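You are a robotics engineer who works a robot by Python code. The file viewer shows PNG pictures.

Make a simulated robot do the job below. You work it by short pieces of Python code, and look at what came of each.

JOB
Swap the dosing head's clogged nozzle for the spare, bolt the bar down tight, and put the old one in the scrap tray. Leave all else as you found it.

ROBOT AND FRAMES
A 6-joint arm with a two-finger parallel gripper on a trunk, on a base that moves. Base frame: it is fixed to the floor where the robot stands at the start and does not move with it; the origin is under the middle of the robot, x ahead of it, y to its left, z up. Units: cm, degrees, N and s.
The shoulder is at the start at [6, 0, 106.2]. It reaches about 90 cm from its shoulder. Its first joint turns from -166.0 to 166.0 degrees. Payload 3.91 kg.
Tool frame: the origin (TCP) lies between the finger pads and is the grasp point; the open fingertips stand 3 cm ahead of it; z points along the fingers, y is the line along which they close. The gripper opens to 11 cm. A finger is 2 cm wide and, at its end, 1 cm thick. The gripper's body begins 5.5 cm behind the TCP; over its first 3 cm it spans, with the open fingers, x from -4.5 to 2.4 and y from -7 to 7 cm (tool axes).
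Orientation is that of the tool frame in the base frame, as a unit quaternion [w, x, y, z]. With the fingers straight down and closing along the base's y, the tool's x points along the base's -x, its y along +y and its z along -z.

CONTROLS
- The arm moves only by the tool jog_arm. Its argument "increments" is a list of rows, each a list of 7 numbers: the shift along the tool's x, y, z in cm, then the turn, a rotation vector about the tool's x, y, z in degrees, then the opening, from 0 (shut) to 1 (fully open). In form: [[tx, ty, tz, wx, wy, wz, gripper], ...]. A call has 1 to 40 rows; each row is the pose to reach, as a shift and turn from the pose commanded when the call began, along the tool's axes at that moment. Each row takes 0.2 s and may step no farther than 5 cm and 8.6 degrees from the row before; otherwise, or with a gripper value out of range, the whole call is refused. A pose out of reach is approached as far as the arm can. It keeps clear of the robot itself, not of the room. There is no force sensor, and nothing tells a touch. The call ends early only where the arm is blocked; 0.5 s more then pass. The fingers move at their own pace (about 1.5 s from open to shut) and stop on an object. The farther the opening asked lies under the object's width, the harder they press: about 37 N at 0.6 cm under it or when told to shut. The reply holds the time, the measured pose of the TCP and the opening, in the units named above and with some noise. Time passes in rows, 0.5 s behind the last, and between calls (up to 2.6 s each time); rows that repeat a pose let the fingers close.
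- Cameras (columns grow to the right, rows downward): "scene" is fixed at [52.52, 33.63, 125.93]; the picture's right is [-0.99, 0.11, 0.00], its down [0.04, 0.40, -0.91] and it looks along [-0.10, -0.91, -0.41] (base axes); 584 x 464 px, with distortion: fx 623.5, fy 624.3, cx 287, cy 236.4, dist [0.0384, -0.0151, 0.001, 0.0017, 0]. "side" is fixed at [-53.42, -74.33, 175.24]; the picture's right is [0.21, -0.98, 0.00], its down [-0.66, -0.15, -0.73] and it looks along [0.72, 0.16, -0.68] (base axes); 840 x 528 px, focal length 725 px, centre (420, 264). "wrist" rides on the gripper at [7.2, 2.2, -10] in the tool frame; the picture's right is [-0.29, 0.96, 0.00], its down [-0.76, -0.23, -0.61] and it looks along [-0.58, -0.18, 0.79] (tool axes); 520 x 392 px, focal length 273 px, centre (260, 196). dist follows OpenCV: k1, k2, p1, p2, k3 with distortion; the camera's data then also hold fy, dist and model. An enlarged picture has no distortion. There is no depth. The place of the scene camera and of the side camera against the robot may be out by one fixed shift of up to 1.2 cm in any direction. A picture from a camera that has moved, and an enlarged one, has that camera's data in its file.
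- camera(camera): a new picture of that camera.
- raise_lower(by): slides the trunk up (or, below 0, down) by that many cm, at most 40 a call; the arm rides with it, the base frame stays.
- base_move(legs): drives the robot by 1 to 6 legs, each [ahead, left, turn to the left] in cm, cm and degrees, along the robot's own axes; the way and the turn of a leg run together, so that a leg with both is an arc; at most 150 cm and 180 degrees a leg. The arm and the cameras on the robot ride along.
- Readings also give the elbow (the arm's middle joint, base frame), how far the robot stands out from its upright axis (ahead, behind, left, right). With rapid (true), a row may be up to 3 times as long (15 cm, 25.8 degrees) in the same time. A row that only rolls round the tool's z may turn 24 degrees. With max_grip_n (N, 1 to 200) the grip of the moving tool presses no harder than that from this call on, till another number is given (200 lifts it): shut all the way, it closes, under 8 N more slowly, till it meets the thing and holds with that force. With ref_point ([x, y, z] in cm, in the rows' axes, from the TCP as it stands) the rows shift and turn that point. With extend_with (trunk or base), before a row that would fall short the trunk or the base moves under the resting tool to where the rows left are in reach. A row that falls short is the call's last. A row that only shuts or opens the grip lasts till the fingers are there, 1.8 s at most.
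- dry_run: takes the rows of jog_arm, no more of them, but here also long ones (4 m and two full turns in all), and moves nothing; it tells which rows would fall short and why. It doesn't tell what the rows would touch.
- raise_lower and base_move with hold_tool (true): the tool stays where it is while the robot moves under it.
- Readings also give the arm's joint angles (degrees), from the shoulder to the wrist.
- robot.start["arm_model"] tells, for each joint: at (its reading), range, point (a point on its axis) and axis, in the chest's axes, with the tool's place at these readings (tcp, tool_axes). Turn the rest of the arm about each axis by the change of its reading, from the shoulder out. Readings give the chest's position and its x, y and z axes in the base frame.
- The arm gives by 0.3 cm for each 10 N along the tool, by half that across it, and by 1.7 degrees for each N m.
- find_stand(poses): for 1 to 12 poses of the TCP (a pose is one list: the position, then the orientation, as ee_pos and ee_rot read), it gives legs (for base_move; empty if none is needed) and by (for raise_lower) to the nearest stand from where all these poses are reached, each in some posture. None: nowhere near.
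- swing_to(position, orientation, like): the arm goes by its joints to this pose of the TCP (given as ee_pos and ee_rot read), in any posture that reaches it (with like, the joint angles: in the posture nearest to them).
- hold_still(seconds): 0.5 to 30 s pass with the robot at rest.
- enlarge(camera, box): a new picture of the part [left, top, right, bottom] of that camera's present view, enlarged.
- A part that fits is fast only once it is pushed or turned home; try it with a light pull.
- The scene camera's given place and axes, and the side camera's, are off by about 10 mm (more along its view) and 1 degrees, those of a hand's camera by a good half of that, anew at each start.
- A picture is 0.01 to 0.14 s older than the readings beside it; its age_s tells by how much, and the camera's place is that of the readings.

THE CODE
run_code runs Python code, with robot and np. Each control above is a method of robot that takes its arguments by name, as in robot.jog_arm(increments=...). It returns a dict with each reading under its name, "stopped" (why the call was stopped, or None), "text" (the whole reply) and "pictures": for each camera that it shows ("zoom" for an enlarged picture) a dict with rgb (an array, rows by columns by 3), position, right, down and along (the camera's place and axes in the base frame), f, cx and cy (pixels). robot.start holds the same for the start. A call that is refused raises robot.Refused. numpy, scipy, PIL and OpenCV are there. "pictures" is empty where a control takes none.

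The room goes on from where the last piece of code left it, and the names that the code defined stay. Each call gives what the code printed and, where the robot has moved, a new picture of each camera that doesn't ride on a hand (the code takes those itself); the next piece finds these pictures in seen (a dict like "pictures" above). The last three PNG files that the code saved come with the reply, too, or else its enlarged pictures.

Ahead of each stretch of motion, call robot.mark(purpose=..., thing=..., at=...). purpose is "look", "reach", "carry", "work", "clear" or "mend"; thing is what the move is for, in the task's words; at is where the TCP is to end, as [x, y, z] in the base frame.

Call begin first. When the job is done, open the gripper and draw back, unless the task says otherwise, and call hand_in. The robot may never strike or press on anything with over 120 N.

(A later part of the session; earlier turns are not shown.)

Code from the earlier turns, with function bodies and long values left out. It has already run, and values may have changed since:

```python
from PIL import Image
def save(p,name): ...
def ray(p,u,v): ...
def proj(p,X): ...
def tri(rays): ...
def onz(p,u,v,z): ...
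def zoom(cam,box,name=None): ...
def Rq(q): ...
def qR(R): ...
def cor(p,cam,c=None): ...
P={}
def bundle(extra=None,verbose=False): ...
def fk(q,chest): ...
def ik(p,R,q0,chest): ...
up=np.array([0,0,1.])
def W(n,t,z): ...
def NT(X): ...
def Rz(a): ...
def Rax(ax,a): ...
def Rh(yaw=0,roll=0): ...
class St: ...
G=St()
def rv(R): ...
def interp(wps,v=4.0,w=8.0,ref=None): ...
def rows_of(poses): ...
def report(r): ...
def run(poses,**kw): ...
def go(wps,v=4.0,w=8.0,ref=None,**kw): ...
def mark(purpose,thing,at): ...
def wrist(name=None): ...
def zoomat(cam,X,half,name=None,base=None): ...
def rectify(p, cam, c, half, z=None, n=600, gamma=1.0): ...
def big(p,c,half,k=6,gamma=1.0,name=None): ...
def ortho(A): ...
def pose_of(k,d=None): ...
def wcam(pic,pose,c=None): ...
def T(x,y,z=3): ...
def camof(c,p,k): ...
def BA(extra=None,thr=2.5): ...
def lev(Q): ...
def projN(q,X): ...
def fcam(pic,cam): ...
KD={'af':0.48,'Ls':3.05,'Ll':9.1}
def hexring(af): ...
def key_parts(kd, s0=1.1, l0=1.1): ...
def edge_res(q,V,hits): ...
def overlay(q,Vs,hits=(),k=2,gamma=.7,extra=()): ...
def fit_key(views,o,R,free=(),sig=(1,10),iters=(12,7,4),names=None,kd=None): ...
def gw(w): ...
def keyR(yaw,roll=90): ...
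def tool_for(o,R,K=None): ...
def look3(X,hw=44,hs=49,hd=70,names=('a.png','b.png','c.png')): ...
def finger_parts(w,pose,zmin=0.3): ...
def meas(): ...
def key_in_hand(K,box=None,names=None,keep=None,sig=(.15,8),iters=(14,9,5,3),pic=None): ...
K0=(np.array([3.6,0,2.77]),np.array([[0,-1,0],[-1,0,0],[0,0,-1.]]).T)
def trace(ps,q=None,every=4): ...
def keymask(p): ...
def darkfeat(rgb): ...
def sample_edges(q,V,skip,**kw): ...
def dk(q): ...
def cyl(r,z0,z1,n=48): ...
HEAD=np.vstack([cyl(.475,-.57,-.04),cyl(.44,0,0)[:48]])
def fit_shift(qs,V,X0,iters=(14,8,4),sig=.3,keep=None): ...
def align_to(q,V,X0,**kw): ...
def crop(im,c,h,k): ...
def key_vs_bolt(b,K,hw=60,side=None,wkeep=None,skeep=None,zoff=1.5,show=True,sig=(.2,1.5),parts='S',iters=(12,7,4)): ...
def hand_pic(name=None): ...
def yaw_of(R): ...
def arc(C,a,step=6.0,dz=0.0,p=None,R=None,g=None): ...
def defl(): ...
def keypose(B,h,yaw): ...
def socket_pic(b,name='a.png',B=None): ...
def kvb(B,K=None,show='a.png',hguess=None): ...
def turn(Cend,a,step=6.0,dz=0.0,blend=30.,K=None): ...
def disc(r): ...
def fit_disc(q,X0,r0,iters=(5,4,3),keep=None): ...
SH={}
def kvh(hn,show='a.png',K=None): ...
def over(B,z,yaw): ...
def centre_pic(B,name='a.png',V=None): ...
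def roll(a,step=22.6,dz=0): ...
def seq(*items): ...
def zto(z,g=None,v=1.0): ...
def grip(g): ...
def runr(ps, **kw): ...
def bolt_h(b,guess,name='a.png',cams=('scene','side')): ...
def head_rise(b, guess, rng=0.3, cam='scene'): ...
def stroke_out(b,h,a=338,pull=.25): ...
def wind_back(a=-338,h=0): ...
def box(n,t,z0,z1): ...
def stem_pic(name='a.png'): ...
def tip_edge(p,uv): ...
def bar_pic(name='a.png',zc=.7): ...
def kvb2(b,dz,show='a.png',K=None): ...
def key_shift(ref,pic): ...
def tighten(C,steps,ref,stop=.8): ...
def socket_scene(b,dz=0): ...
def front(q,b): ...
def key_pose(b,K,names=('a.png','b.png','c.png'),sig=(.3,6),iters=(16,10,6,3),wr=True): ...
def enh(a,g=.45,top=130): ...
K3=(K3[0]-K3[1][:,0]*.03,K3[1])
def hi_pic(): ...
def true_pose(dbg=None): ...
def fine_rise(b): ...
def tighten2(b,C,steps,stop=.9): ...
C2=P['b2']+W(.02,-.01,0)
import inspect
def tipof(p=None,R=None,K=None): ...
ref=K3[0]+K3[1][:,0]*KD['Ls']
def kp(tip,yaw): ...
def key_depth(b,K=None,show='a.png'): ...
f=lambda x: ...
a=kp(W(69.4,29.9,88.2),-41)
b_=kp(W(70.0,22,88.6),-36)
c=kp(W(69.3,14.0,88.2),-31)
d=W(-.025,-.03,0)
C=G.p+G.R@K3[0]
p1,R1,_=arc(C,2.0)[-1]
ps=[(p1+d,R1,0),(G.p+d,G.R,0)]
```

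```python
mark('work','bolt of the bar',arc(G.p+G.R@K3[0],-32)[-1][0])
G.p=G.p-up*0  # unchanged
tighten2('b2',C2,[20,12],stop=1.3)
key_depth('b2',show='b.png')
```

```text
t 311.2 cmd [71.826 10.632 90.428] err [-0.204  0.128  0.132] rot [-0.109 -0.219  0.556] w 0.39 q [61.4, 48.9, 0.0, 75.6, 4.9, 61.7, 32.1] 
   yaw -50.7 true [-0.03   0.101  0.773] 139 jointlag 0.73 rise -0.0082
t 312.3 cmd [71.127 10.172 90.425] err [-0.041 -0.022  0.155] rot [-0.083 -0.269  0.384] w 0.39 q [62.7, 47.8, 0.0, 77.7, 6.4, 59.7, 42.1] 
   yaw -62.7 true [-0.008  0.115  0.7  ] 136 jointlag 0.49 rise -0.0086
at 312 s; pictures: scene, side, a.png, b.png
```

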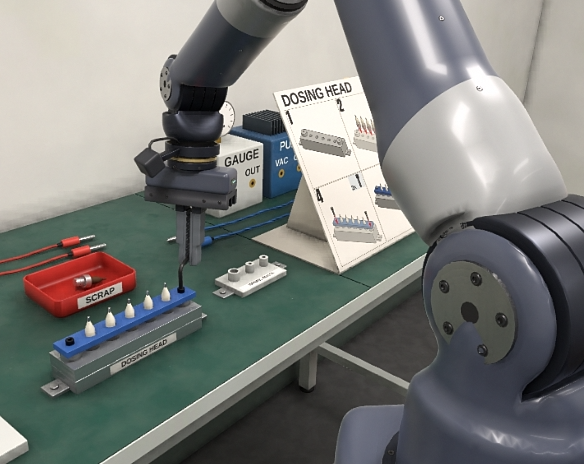

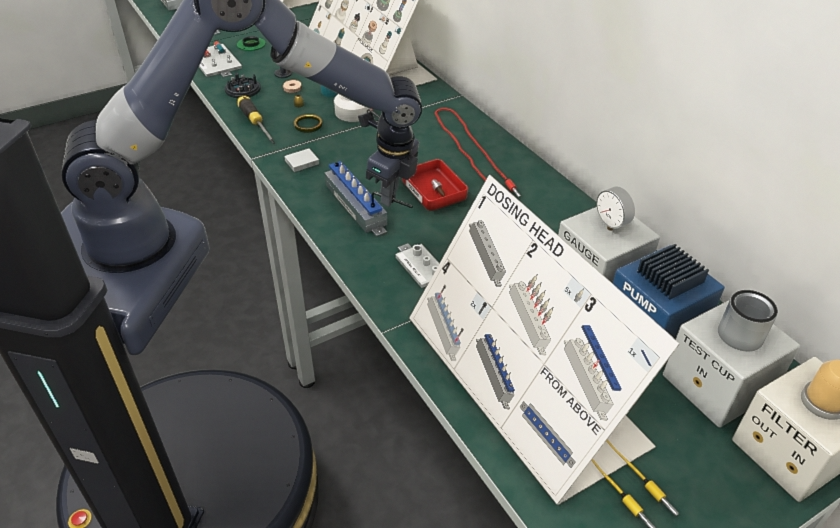

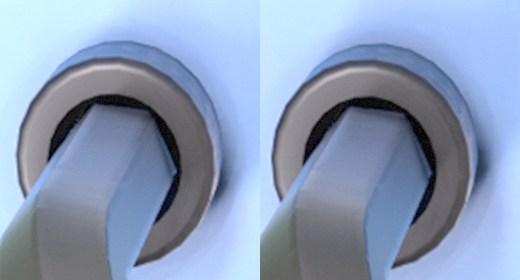

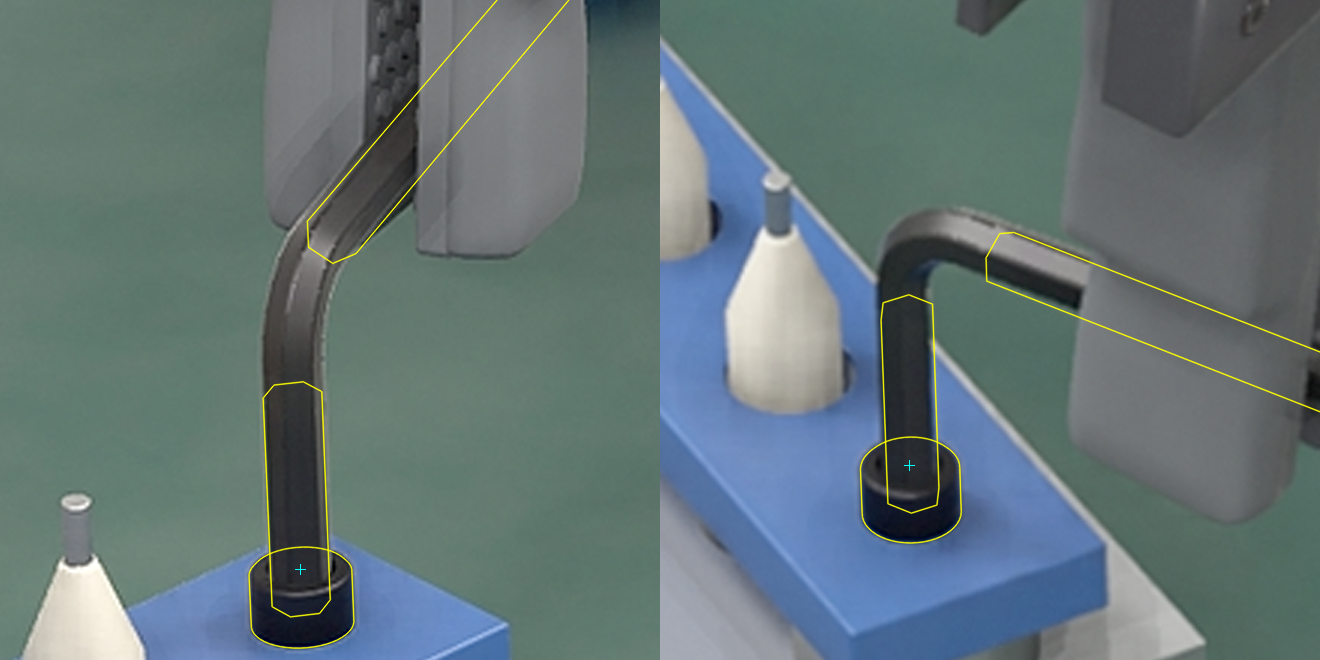

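```python
for i,e in enumerate(G.log[:62]):
    p,R=e[0],e[1]
    print(i,NT(p),'x',np.round(NT(R[:,0]),2),'z',np.round(NT(R[:,2]),2),'err',np.round(NT(e[2]-p),2),'w',e[5],np.round(e[4]).astype(int))
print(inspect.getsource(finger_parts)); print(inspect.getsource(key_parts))
```

```text
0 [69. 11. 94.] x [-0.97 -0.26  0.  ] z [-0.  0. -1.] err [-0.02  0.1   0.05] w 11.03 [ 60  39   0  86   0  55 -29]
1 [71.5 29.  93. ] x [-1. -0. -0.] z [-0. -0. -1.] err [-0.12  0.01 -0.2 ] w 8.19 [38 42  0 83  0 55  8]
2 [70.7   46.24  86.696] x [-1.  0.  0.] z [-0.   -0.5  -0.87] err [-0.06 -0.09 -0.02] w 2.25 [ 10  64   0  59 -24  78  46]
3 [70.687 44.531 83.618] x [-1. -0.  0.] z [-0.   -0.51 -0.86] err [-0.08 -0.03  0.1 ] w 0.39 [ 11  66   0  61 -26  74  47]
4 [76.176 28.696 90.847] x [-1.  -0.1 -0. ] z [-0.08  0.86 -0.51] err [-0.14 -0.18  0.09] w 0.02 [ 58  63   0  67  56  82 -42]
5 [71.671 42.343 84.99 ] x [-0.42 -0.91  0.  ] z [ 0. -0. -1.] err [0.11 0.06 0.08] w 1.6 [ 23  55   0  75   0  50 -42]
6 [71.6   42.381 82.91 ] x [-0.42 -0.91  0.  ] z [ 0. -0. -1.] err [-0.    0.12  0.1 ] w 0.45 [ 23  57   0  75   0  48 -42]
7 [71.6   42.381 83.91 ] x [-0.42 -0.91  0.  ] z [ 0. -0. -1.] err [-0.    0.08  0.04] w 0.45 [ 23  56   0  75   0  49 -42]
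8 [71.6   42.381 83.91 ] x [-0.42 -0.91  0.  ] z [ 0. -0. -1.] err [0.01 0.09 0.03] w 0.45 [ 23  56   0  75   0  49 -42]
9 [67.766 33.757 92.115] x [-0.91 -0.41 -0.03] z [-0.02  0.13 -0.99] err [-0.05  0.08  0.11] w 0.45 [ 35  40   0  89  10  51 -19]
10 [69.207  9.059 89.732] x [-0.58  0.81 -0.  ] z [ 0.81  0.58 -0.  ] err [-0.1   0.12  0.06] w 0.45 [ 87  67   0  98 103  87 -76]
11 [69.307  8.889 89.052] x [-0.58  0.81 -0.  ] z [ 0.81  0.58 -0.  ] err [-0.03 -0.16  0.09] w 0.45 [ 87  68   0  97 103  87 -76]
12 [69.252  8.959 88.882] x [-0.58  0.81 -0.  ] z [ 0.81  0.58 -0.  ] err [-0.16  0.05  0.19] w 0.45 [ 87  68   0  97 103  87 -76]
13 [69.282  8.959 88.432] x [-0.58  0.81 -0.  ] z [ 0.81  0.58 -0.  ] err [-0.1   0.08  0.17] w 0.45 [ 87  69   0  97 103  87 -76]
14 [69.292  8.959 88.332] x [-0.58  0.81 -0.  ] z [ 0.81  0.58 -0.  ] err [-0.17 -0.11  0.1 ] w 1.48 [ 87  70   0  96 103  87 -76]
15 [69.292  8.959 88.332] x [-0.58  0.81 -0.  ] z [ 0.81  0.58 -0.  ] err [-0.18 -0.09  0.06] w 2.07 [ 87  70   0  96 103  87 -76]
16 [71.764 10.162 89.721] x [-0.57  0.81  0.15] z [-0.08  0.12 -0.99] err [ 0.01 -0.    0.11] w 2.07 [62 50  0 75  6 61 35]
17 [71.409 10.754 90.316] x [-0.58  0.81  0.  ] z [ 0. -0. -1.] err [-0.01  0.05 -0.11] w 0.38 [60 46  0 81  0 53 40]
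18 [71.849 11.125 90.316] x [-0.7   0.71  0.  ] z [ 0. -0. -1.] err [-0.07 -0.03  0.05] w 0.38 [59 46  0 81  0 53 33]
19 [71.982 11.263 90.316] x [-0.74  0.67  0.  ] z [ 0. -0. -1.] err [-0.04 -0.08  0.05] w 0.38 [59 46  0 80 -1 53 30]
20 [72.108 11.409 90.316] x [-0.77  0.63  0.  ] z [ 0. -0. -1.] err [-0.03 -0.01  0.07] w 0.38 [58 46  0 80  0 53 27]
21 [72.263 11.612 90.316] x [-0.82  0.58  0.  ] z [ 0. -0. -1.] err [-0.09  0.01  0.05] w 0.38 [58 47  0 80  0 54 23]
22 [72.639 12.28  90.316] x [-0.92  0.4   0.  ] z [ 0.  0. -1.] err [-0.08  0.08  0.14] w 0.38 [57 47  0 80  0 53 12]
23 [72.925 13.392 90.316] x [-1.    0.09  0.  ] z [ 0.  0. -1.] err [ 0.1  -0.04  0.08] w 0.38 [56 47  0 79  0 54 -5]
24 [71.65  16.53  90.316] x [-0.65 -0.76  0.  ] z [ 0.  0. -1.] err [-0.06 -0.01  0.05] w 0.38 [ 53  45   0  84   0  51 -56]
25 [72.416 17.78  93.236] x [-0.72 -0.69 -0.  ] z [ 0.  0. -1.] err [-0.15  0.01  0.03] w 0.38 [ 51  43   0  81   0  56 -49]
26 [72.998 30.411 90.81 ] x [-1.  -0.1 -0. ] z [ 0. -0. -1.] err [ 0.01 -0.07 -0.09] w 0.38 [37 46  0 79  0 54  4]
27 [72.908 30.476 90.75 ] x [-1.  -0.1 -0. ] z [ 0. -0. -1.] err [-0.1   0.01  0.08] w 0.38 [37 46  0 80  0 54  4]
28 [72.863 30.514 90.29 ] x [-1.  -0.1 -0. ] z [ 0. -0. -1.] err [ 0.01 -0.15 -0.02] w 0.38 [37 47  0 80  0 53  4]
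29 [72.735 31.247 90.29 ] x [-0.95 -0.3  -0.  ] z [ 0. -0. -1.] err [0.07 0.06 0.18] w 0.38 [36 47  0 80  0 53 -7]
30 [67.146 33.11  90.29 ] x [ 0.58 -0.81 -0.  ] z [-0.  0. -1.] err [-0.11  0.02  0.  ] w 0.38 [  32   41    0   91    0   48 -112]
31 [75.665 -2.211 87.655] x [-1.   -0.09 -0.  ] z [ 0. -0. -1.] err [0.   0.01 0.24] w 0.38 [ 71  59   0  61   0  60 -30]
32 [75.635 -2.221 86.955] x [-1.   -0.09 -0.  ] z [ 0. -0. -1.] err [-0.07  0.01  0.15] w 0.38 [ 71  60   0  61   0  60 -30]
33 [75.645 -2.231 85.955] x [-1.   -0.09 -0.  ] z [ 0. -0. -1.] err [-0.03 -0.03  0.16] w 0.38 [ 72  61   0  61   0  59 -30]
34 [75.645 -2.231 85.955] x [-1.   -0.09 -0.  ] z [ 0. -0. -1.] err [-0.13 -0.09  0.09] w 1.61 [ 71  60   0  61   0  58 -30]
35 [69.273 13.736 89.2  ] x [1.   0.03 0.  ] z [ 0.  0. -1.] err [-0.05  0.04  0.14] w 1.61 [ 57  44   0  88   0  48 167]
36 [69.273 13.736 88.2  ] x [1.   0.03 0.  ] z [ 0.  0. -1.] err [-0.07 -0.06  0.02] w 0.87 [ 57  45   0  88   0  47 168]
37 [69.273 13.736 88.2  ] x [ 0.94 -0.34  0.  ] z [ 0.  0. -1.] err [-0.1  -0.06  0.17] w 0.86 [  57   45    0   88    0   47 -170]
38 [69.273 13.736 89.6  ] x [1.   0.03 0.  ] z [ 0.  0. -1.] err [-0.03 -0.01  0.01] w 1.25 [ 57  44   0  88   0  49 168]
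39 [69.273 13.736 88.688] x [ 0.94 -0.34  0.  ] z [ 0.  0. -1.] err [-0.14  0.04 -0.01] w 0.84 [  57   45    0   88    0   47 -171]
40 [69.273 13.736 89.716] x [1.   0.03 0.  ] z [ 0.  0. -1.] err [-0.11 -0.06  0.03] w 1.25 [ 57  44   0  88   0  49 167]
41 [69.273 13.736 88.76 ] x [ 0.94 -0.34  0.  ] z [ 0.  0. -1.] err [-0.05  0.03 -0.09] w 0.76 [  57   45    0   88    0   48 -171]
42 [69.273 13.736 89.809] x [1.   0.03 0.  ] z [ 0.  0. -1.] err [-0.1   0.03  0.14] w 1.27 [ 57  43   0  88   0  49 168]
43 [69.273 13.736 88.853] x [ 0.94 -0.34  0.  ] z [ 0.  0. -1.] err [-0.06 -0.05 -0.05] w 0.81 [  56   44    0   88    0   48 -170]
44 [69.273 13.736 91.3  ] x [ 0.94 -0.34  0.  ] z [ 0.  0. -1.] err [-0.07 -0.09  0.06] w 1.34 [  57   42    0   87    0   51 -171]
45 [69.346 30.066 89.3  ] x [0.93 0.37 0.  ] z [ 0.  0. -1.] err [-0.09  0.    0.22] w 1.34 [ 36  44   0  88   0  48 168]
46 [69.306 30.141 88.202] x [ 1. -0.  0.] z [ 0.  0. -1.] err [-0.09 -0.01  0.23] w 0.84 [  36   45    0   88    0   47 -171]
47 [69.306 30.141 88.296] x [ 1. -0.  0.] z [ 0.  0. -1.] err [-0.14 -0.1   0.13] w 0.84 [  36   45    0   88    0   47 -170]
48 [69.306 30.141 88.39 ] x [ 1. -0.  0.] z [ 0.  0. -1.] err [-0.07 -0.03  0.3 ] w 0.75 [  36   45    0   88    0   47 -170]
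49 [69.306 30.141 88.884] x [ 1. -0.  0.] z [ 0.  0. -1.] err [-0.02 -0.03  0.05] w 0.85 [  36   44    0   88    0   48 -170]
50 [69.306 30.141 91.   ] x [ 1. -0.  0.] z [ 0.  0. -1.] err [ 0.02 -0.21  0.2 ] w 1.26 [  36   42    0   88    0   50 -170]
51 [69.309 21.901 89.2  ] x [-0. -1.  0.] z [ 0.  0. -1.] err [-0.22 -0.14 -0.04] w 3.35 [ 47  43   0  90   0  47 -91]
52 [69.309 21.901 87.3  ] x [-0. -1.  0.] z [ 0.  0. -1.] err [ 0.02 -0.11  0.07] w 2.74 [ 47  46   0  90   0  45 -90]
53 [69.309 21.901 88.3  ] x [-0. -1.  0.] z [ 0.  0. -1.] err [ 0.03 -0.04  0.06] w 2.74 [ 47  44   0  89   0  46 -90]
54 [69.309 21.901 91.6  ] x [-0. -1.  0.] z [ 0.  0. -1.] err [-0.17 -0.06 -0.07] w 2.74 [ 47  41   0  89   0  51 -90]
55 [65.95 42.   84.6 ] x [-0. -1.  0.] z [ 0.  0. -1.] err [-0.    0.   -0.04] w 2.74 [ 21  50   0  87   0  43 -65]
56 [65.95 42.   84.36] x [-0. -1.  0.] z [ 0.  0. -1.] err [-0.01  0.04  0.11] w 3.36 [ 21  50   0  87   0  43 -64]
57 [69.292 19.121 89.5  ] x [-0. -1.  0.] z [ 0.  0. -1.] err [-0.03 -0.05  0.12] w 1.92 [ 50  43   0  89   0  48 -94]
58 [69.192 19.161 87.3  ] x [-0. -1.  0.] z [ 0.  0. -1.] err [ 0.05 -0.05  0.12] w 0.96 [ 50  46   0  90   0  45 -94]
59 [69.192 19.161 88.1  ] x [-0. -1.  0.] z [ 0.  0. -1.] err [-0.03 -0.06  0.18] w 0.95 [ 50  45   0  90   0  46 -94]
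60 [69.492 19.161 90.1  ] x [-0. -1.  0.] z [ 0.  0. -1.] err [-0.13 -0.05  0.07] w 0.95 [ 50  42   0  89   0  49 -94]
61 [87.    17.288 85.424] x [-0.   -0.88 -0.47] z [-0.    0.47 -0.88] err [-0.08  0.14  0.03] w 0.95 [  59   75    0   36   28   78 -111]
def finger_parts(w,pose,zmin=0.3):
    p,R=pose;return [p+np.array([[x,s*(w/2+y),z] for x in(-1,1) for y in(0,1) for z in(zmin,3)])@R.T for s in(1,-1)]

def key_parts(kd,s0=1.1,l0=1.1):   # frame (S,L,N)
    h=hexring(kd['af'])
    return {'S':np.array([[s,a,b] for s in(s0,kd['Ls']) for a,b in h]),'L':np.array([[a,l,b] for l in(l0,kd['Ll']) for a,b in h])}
at 312 s; pictures: none, as the robot has not moved
```

```python
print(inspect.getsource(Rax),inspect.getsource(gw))
ps=turn(C2,4.8,step=6);p,R,g=ps[-1];p=p-up*.04
Lx=R@K3[1][:,1];ax=np.cross(up,Lx);ax/=np.linalg.norm(ax);piv=tipof(p,R)+up*.16
for a_ in(3.7,7.2):
    Q=Rax(ax,a_);ps.append((piv+Q@(p-piv),Q@R,0))
p2,R2,_=ps[-1]
ps+=[(p2,R2,gw(2.3))]
print(NT(p2),NT(R2@K3[1][:,1]));trace(ps,every=2)
mark('clear','hex key',p2)
run(ps)
Kd=(K3[0],K3[1])
key_depth('b2',show='b.png');Image.fromarray(hand_pic()['rgb']).save('a.png')
```

```text
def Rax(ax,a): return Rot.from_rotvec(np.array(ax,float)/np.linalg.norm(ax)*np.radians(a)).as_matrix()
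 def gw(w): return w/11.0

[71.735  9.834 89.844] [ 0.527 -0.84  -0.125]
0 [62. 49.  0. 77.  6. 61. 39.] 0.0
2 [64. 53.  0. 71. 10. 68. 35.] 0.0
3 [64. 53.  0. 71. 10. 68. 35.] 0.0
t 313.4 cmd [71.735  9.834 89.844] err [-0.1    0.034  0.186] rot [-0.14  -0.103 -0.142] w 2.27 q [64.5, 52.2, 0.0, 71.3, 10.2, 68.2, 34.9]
at 313 s; pictures: scene, side, b.png, a.png
```

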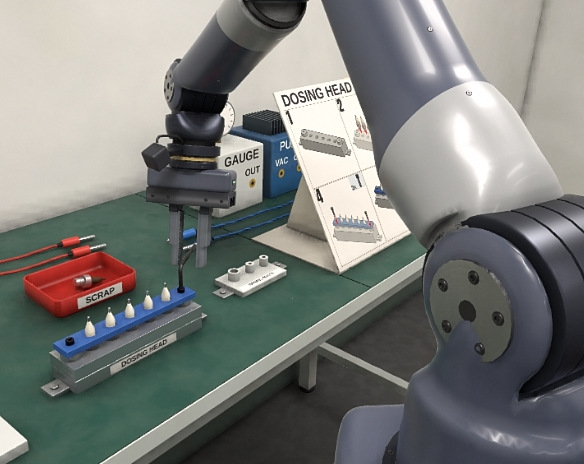

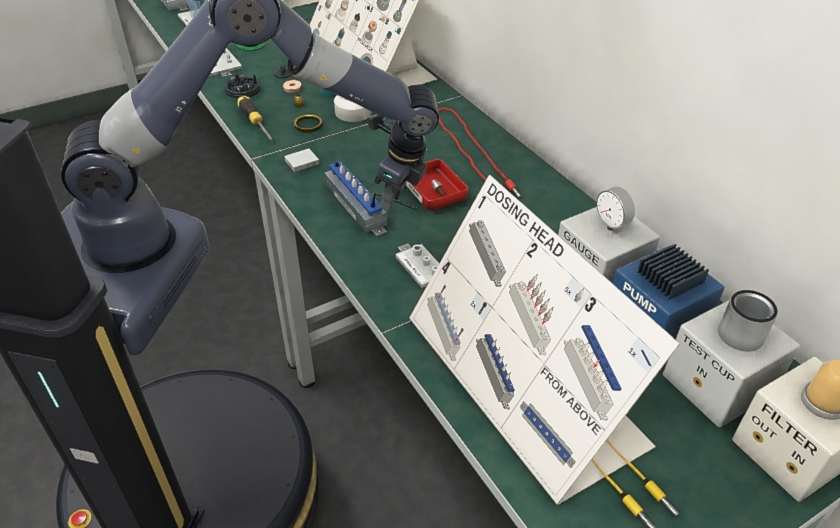

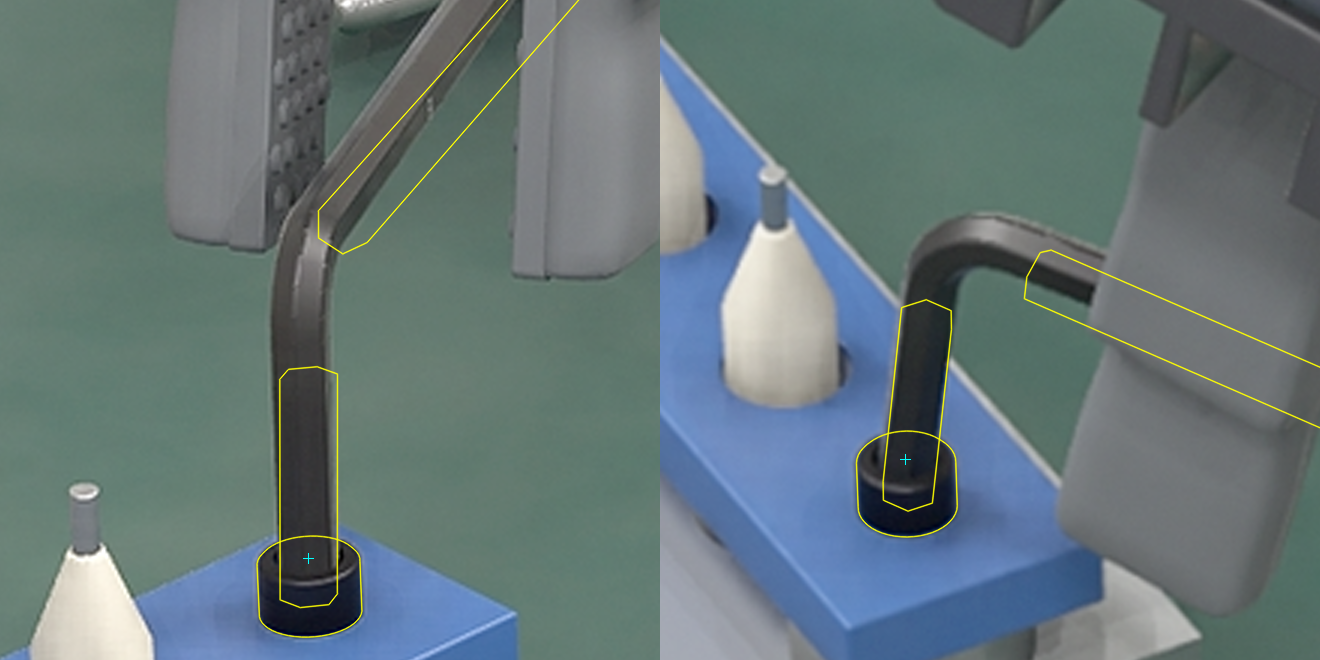

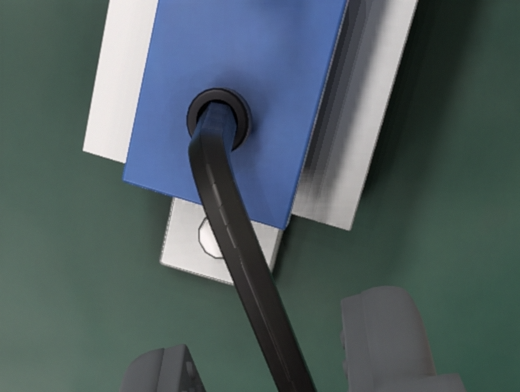

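```python
ok,Rk=key_pose('b2',K3,names=('a.png','b.png',None),iters=(24,16,10,6,3))
print(NT(ok),NT(Rk[:,1]),NT(Rk[:,2]))
```

```text
med res 0.24387387914192216 86 {'af': 0.47, 'Ls': 3.3, 'Ll': 9.15}
tip-bolt [-0.006  0.023 -0.319] S [-0.098  0.098 -0.99 ] yaw -54.2 in hand [3.605 0.153 2.445] [0.003 1.524 4.033]
[69.591 13.435 88.582] [ 0.58  -0.803 -0.137] [-0.809 -0.588  0.022]
at 313 s; pictures: a.png, b.png
```

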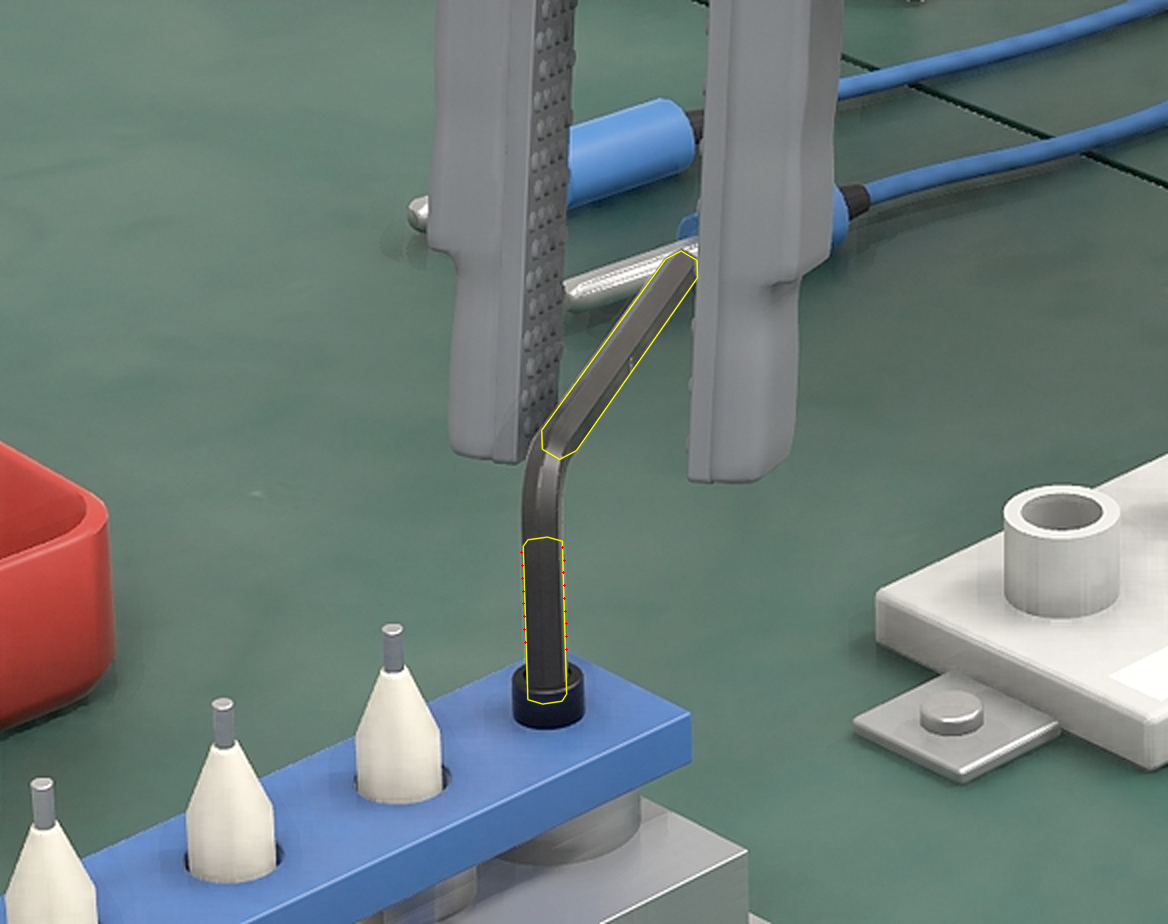

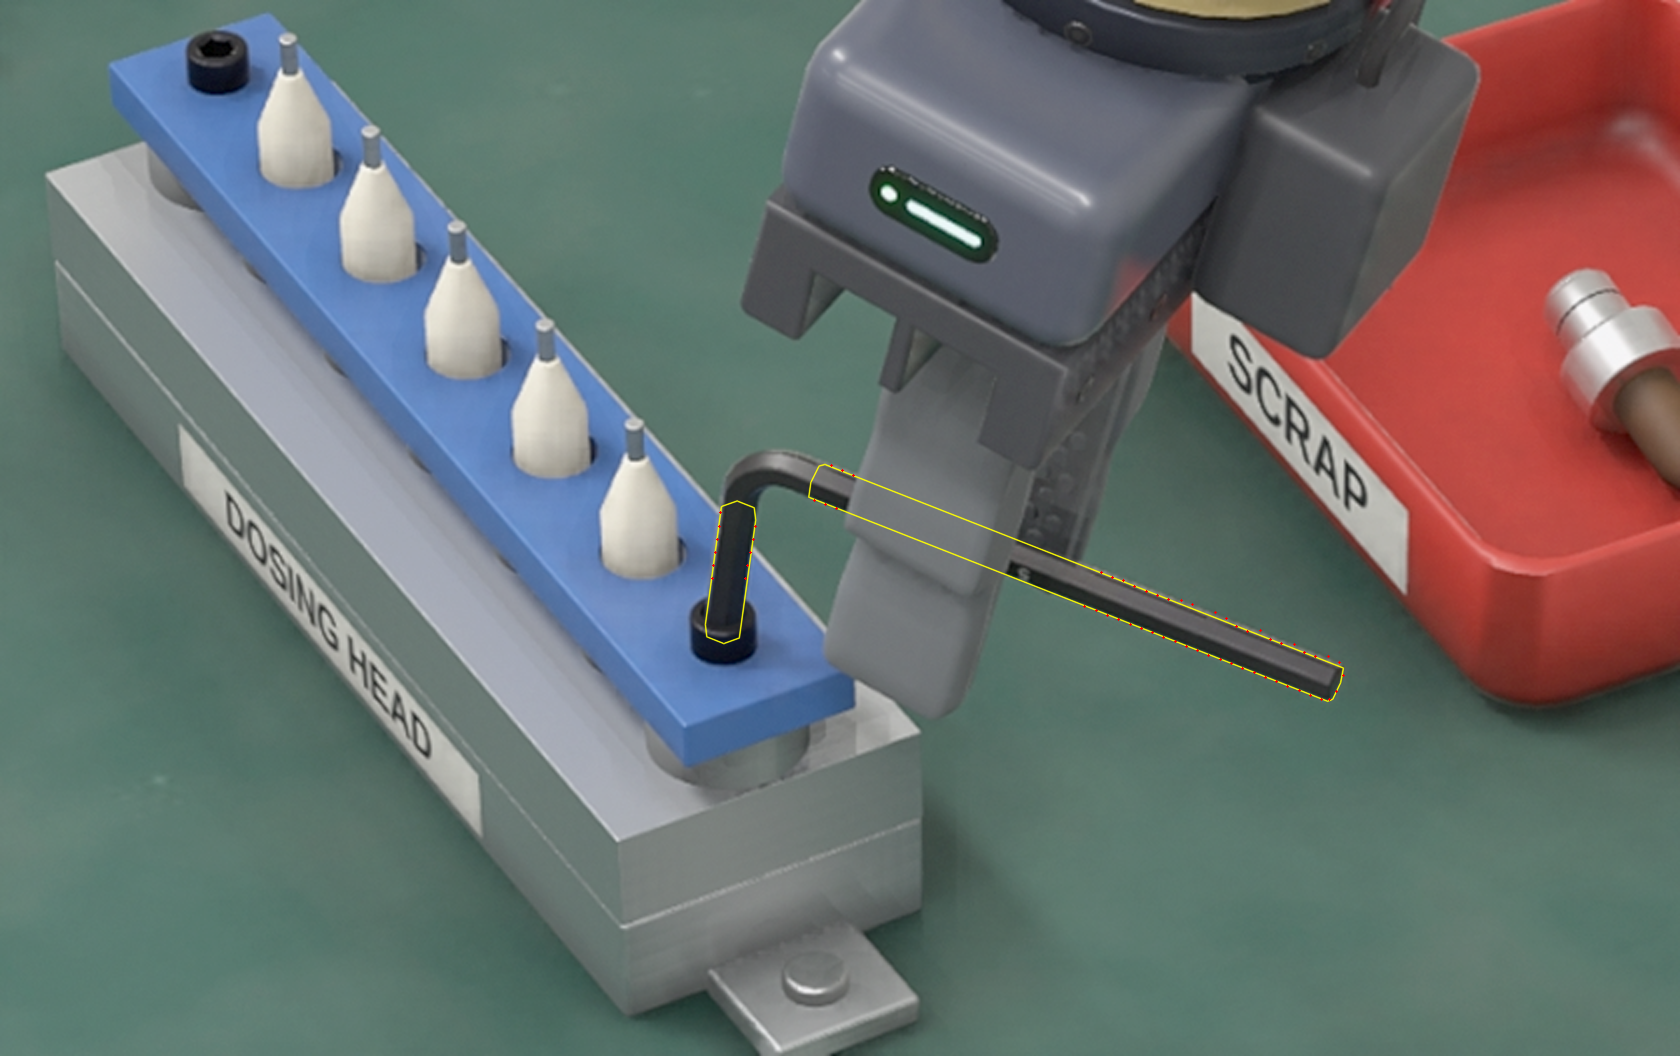

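```python
K5=(np.array([3.65,0,2.5]),K0[1])
YK=-54.2;Rlev=keyR(YK);ax=np.cross(up,Rlev[:,1]);piv=P['b2']+up*(-.17)
def keyat(dr,lift=0.0):
    R=Rax(ax,dr)@Rlev;return piv-R[:,0]*(KD['Ls']-.16+lift),R
o3,R3=keyat(3.0);pH,RH=tool_for(o3-up*.08,R3,K5)
print(NT(pH),NT(RH[:,2]),NT(RH[:,1]))
ps=interp([(pH,RH,gw(2.3))],v=2,w=7,ref=[0,0,2.2])
body=np.array([[x,y,z] for x in(-4.5,2.4) for y in(-7,7) for z in(-5.5,-8.5)])
for p,R,g in ps:
    Lp=np.array([ok+Rk[:,1]*l for l in np.linspace(1,8,71)]);T=(Lp-p)@R;T=T[np.abs(T[:,0])<1.1]
    Bd=p+body@R.T;F=np.vstack(finger_parts(2.3,(p,R)))
    print('y',np.round([T[:,1].min(),T[:,1].max()],2),'z',np.round([T[:,2].min(),T[:,2].max()],2),'body low',NT(Bd[Bd[:,2].argmin()]),'finger low',NT(F[F[:,2].argmin()]))
trace(ps)
print(robot.dry_run(increments=rows_of(ps))['text'])
```

```text
[69.474  9.184 88.327] [ 0.811  0.585 -0.   ] [ 0.031 -0.042  0.999]
y [0.31 0.44] z [1.81 2.04] body low [68.093  0.958 93.216] finger low [70.1    8.624 86.491]
y [0.34 0.46] z [1.93 2.12] body low [67.408  0.744 92.34 ] finger low [70.209  8.733 86.311]
y [0.35 0.46] z [2.03 2.19] body low [66.822  0.593 91.387] finger low [70.342  8.852 86.151]
y [0.35 0.44] z [2.14 2.26] body low [66.344  0.508 90.371] finger low [70.498  8.98  86.014]
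y [0.33 0.4 ] z [2.24 2.34] body low [65.981  0.49  89.309] finger low [70.674  9.115 85.903]
y [0.31 0.35] z [2.33 2.4 ] body low [65.736  0.54  88.216] finger low [70.867  9.255 85.82 ]
y [0.27 0.29] z [2.41 2.46] body low [65.615  0.657 87.109] finger low [71.074  9.399 85.767]
y [0.21 0.22] z [2.48 2.51] body low [65.618  0.84  86.004] finger low [71.292  9.543 85.746]
y [0.12 0.16] z [2.53 2.55] body low [65.745  1.086 84.92 ] finger low [71.518  9.688 85.756]
y [0.02 0.09] z [2.57 2.58] body low [65.994  1.391 83.872] finger low [71.748  9.829 85.8  ]
y [-0.09  0.02] z [2.59 2.59] body low [66.361  1.752 82.876] finger low [71.978  9.967 85.877]
y [-0.2  -0.05] z [2.6 2.6] body low [66.841  2.164 81.948] finger low [72.205 10.098 85.987]
y [-0.31 -0.12] z [2.58 2.58] body low [67.427  2.62  81.101] finger low [70.235  8.641 86.128]
0 [66. 50.  0. 76. 16. 62. 29.] 0.0
4 [ 76.  47.   0.  91.  51.  49. -10.] 0.0
8 [ 84.  55.   0.  98.  87.  61. -51.] 0.0
12 [ 87.  70.   0.  96. 103.  87. -73.] 0.0
every row is in reach
at 313 s; pictures: scene, side
```

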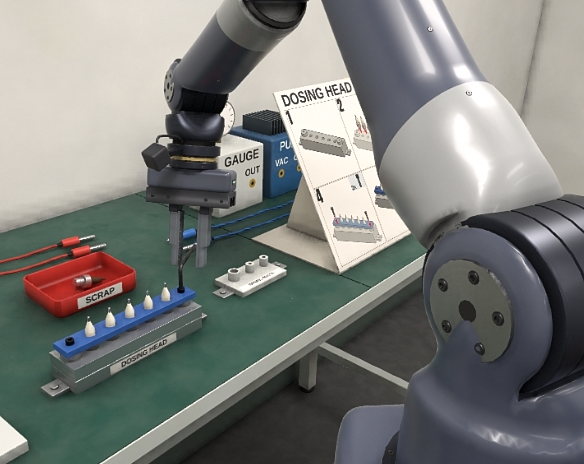

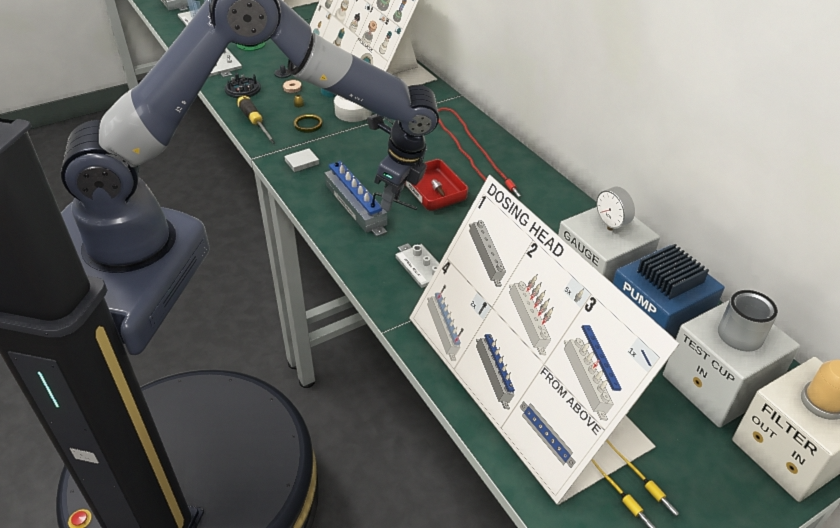

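```python
ps=interp([(pH,RH,gw(2.7))],v=2,w=6.2,ref=[0,0,2.2]);ps=[(p,R,gw(2.7)) for p,R,g in ps]
mark('reach','hex key',pH)
run(ps)
ok2,Rk2=key_pose('b2',(meas()[1].T@(ok-meas()[0]),meas()[1].T@Rk),names=('a.png','b.png',None),iters=(10,6,3))
print(NT(ok2),NT(Rk2[:,1]))
wr=wrist();Image.fromarray(wr['rgb']).save('c.png')
```

```text
t 317.4 cmd [69.474  9.184 88.327] err [-0.254 -0.106  0.023] rot [-0.119 -0.142  0.185] w 2.7 q [86.9, 69.6, 0.0, 96.2, 102.8, 86.8, -73.3] 
med res 0.34762229333456673 87 {'af': 0.47, 'Ls': 3.3, 'Ll': 9.15}
tip-bolt [-0.003  0.018 -0.322] S [-0.1   0.1  -0.99] yaw -54.2 in hand [3.299 0.062 2.861] [-44.652  79.142  14.44 ]
[69.6   13.423 88.577] [ 0.579 -0.804 -0.14 ]
at 317 s; pictures: scene, side, a.png, b.png, c.png
```

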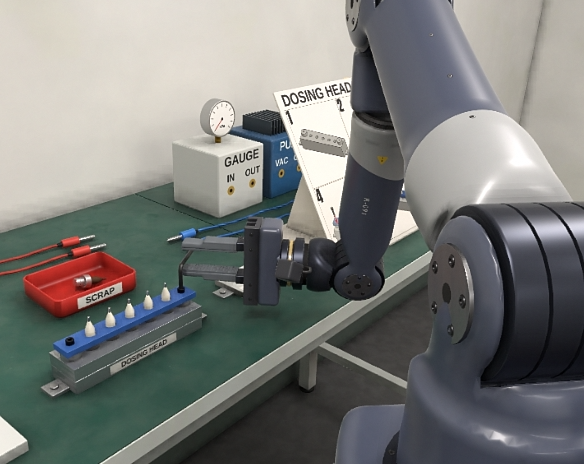

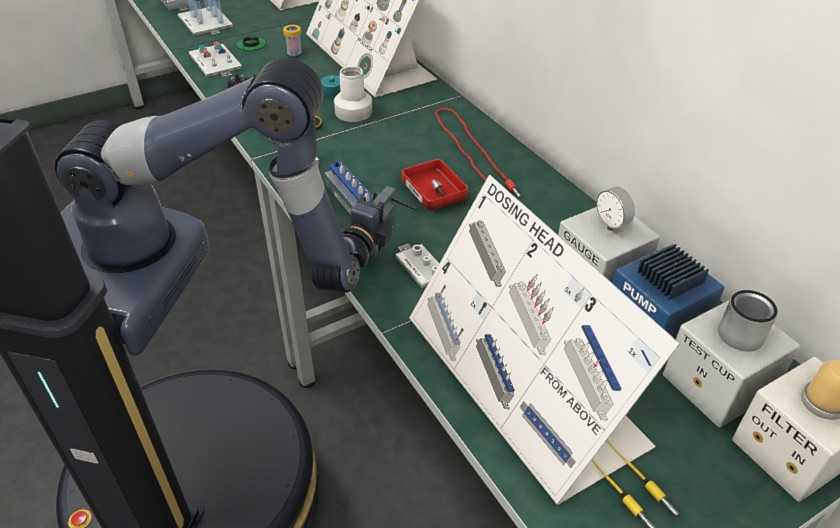

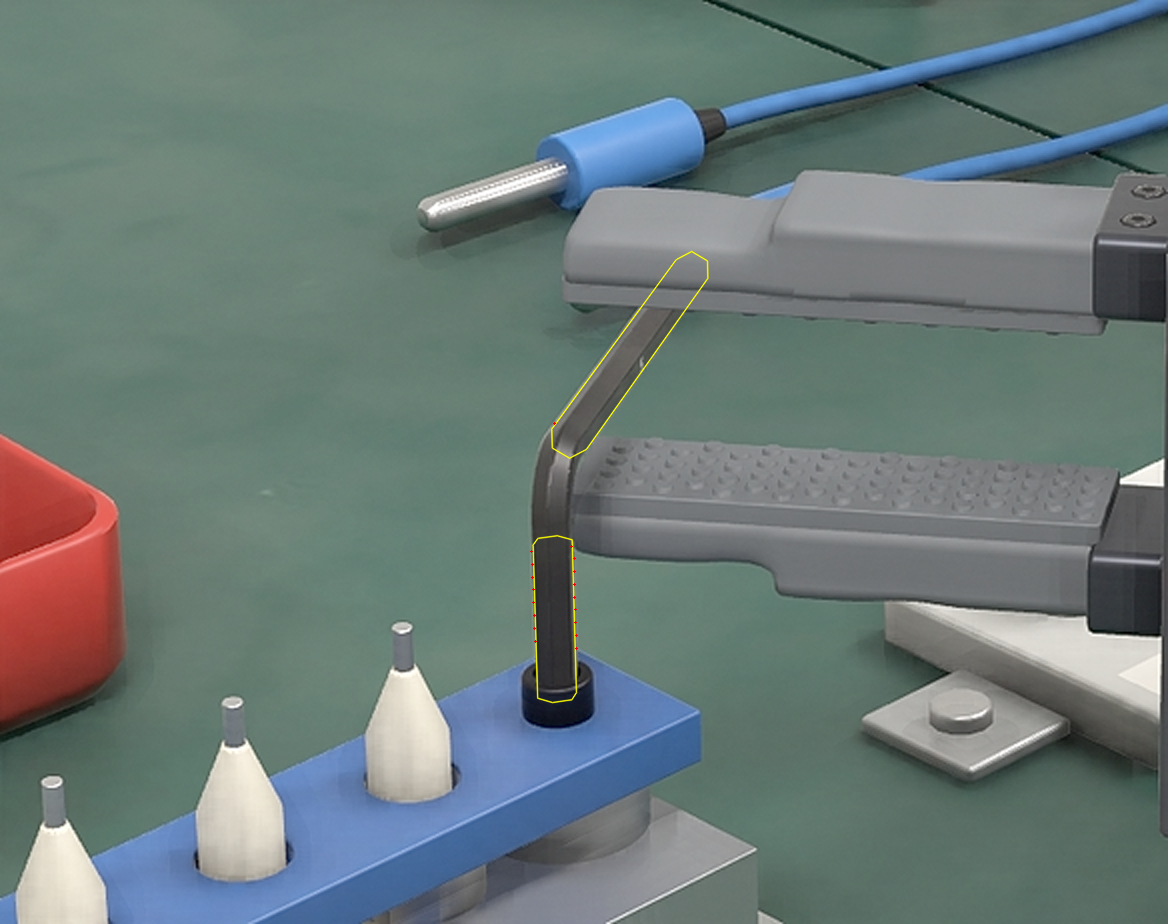

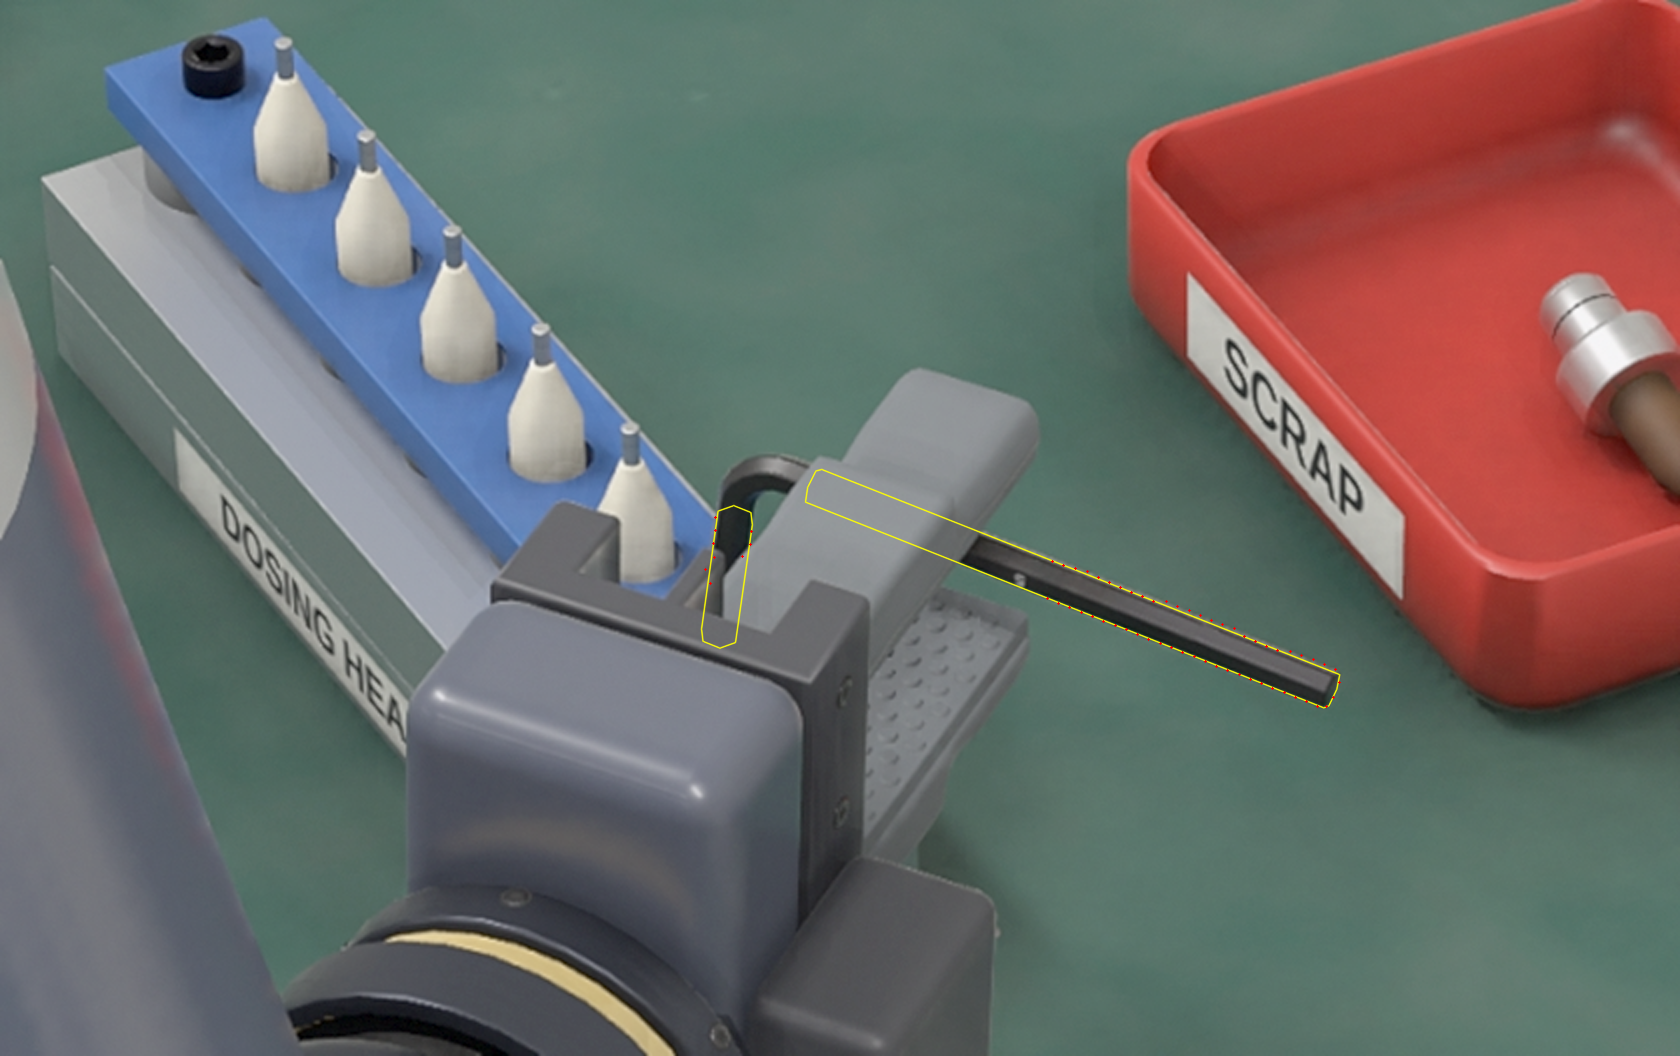

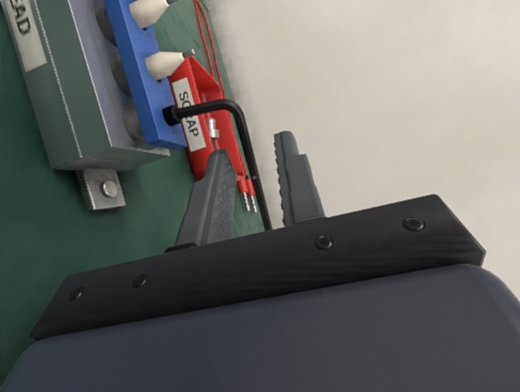

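```python
ims=[]
for cam,h in(('scene',50),('side',45)):
    X=G.p+G.R@np.array([0,0,2.0])
    q=fcam(zoomat(cam,X,h),cam);q['position']=q['position']-SH['b2',cam]
    k=max(1,int(round(110/(q['f']/np.linalg.norm(X-q['position'])))))
    ims.append(crop(overlay(q,finger_parts(2.7,(G.p,G.R))+[ok2+V@Rk2.T for V in key_parts(KD).values()],k=k),projN(q,X)[0],380,k))
Image.fromarray(np.hstack(ims)).save('a.png')
z=zoom('wrist',[150,70,330,206]);Image.fromarray(overlay(wcam(z,(G.p,G.R)),finger_parts(2.7,(G.p,G.R))+[ok2+V@Rk2.T for V in key_parts(KD).values()]+[HEAD+P['b2']])).save('b.png')
```

```text
at 317 s; pictures: a.png, b.png
```

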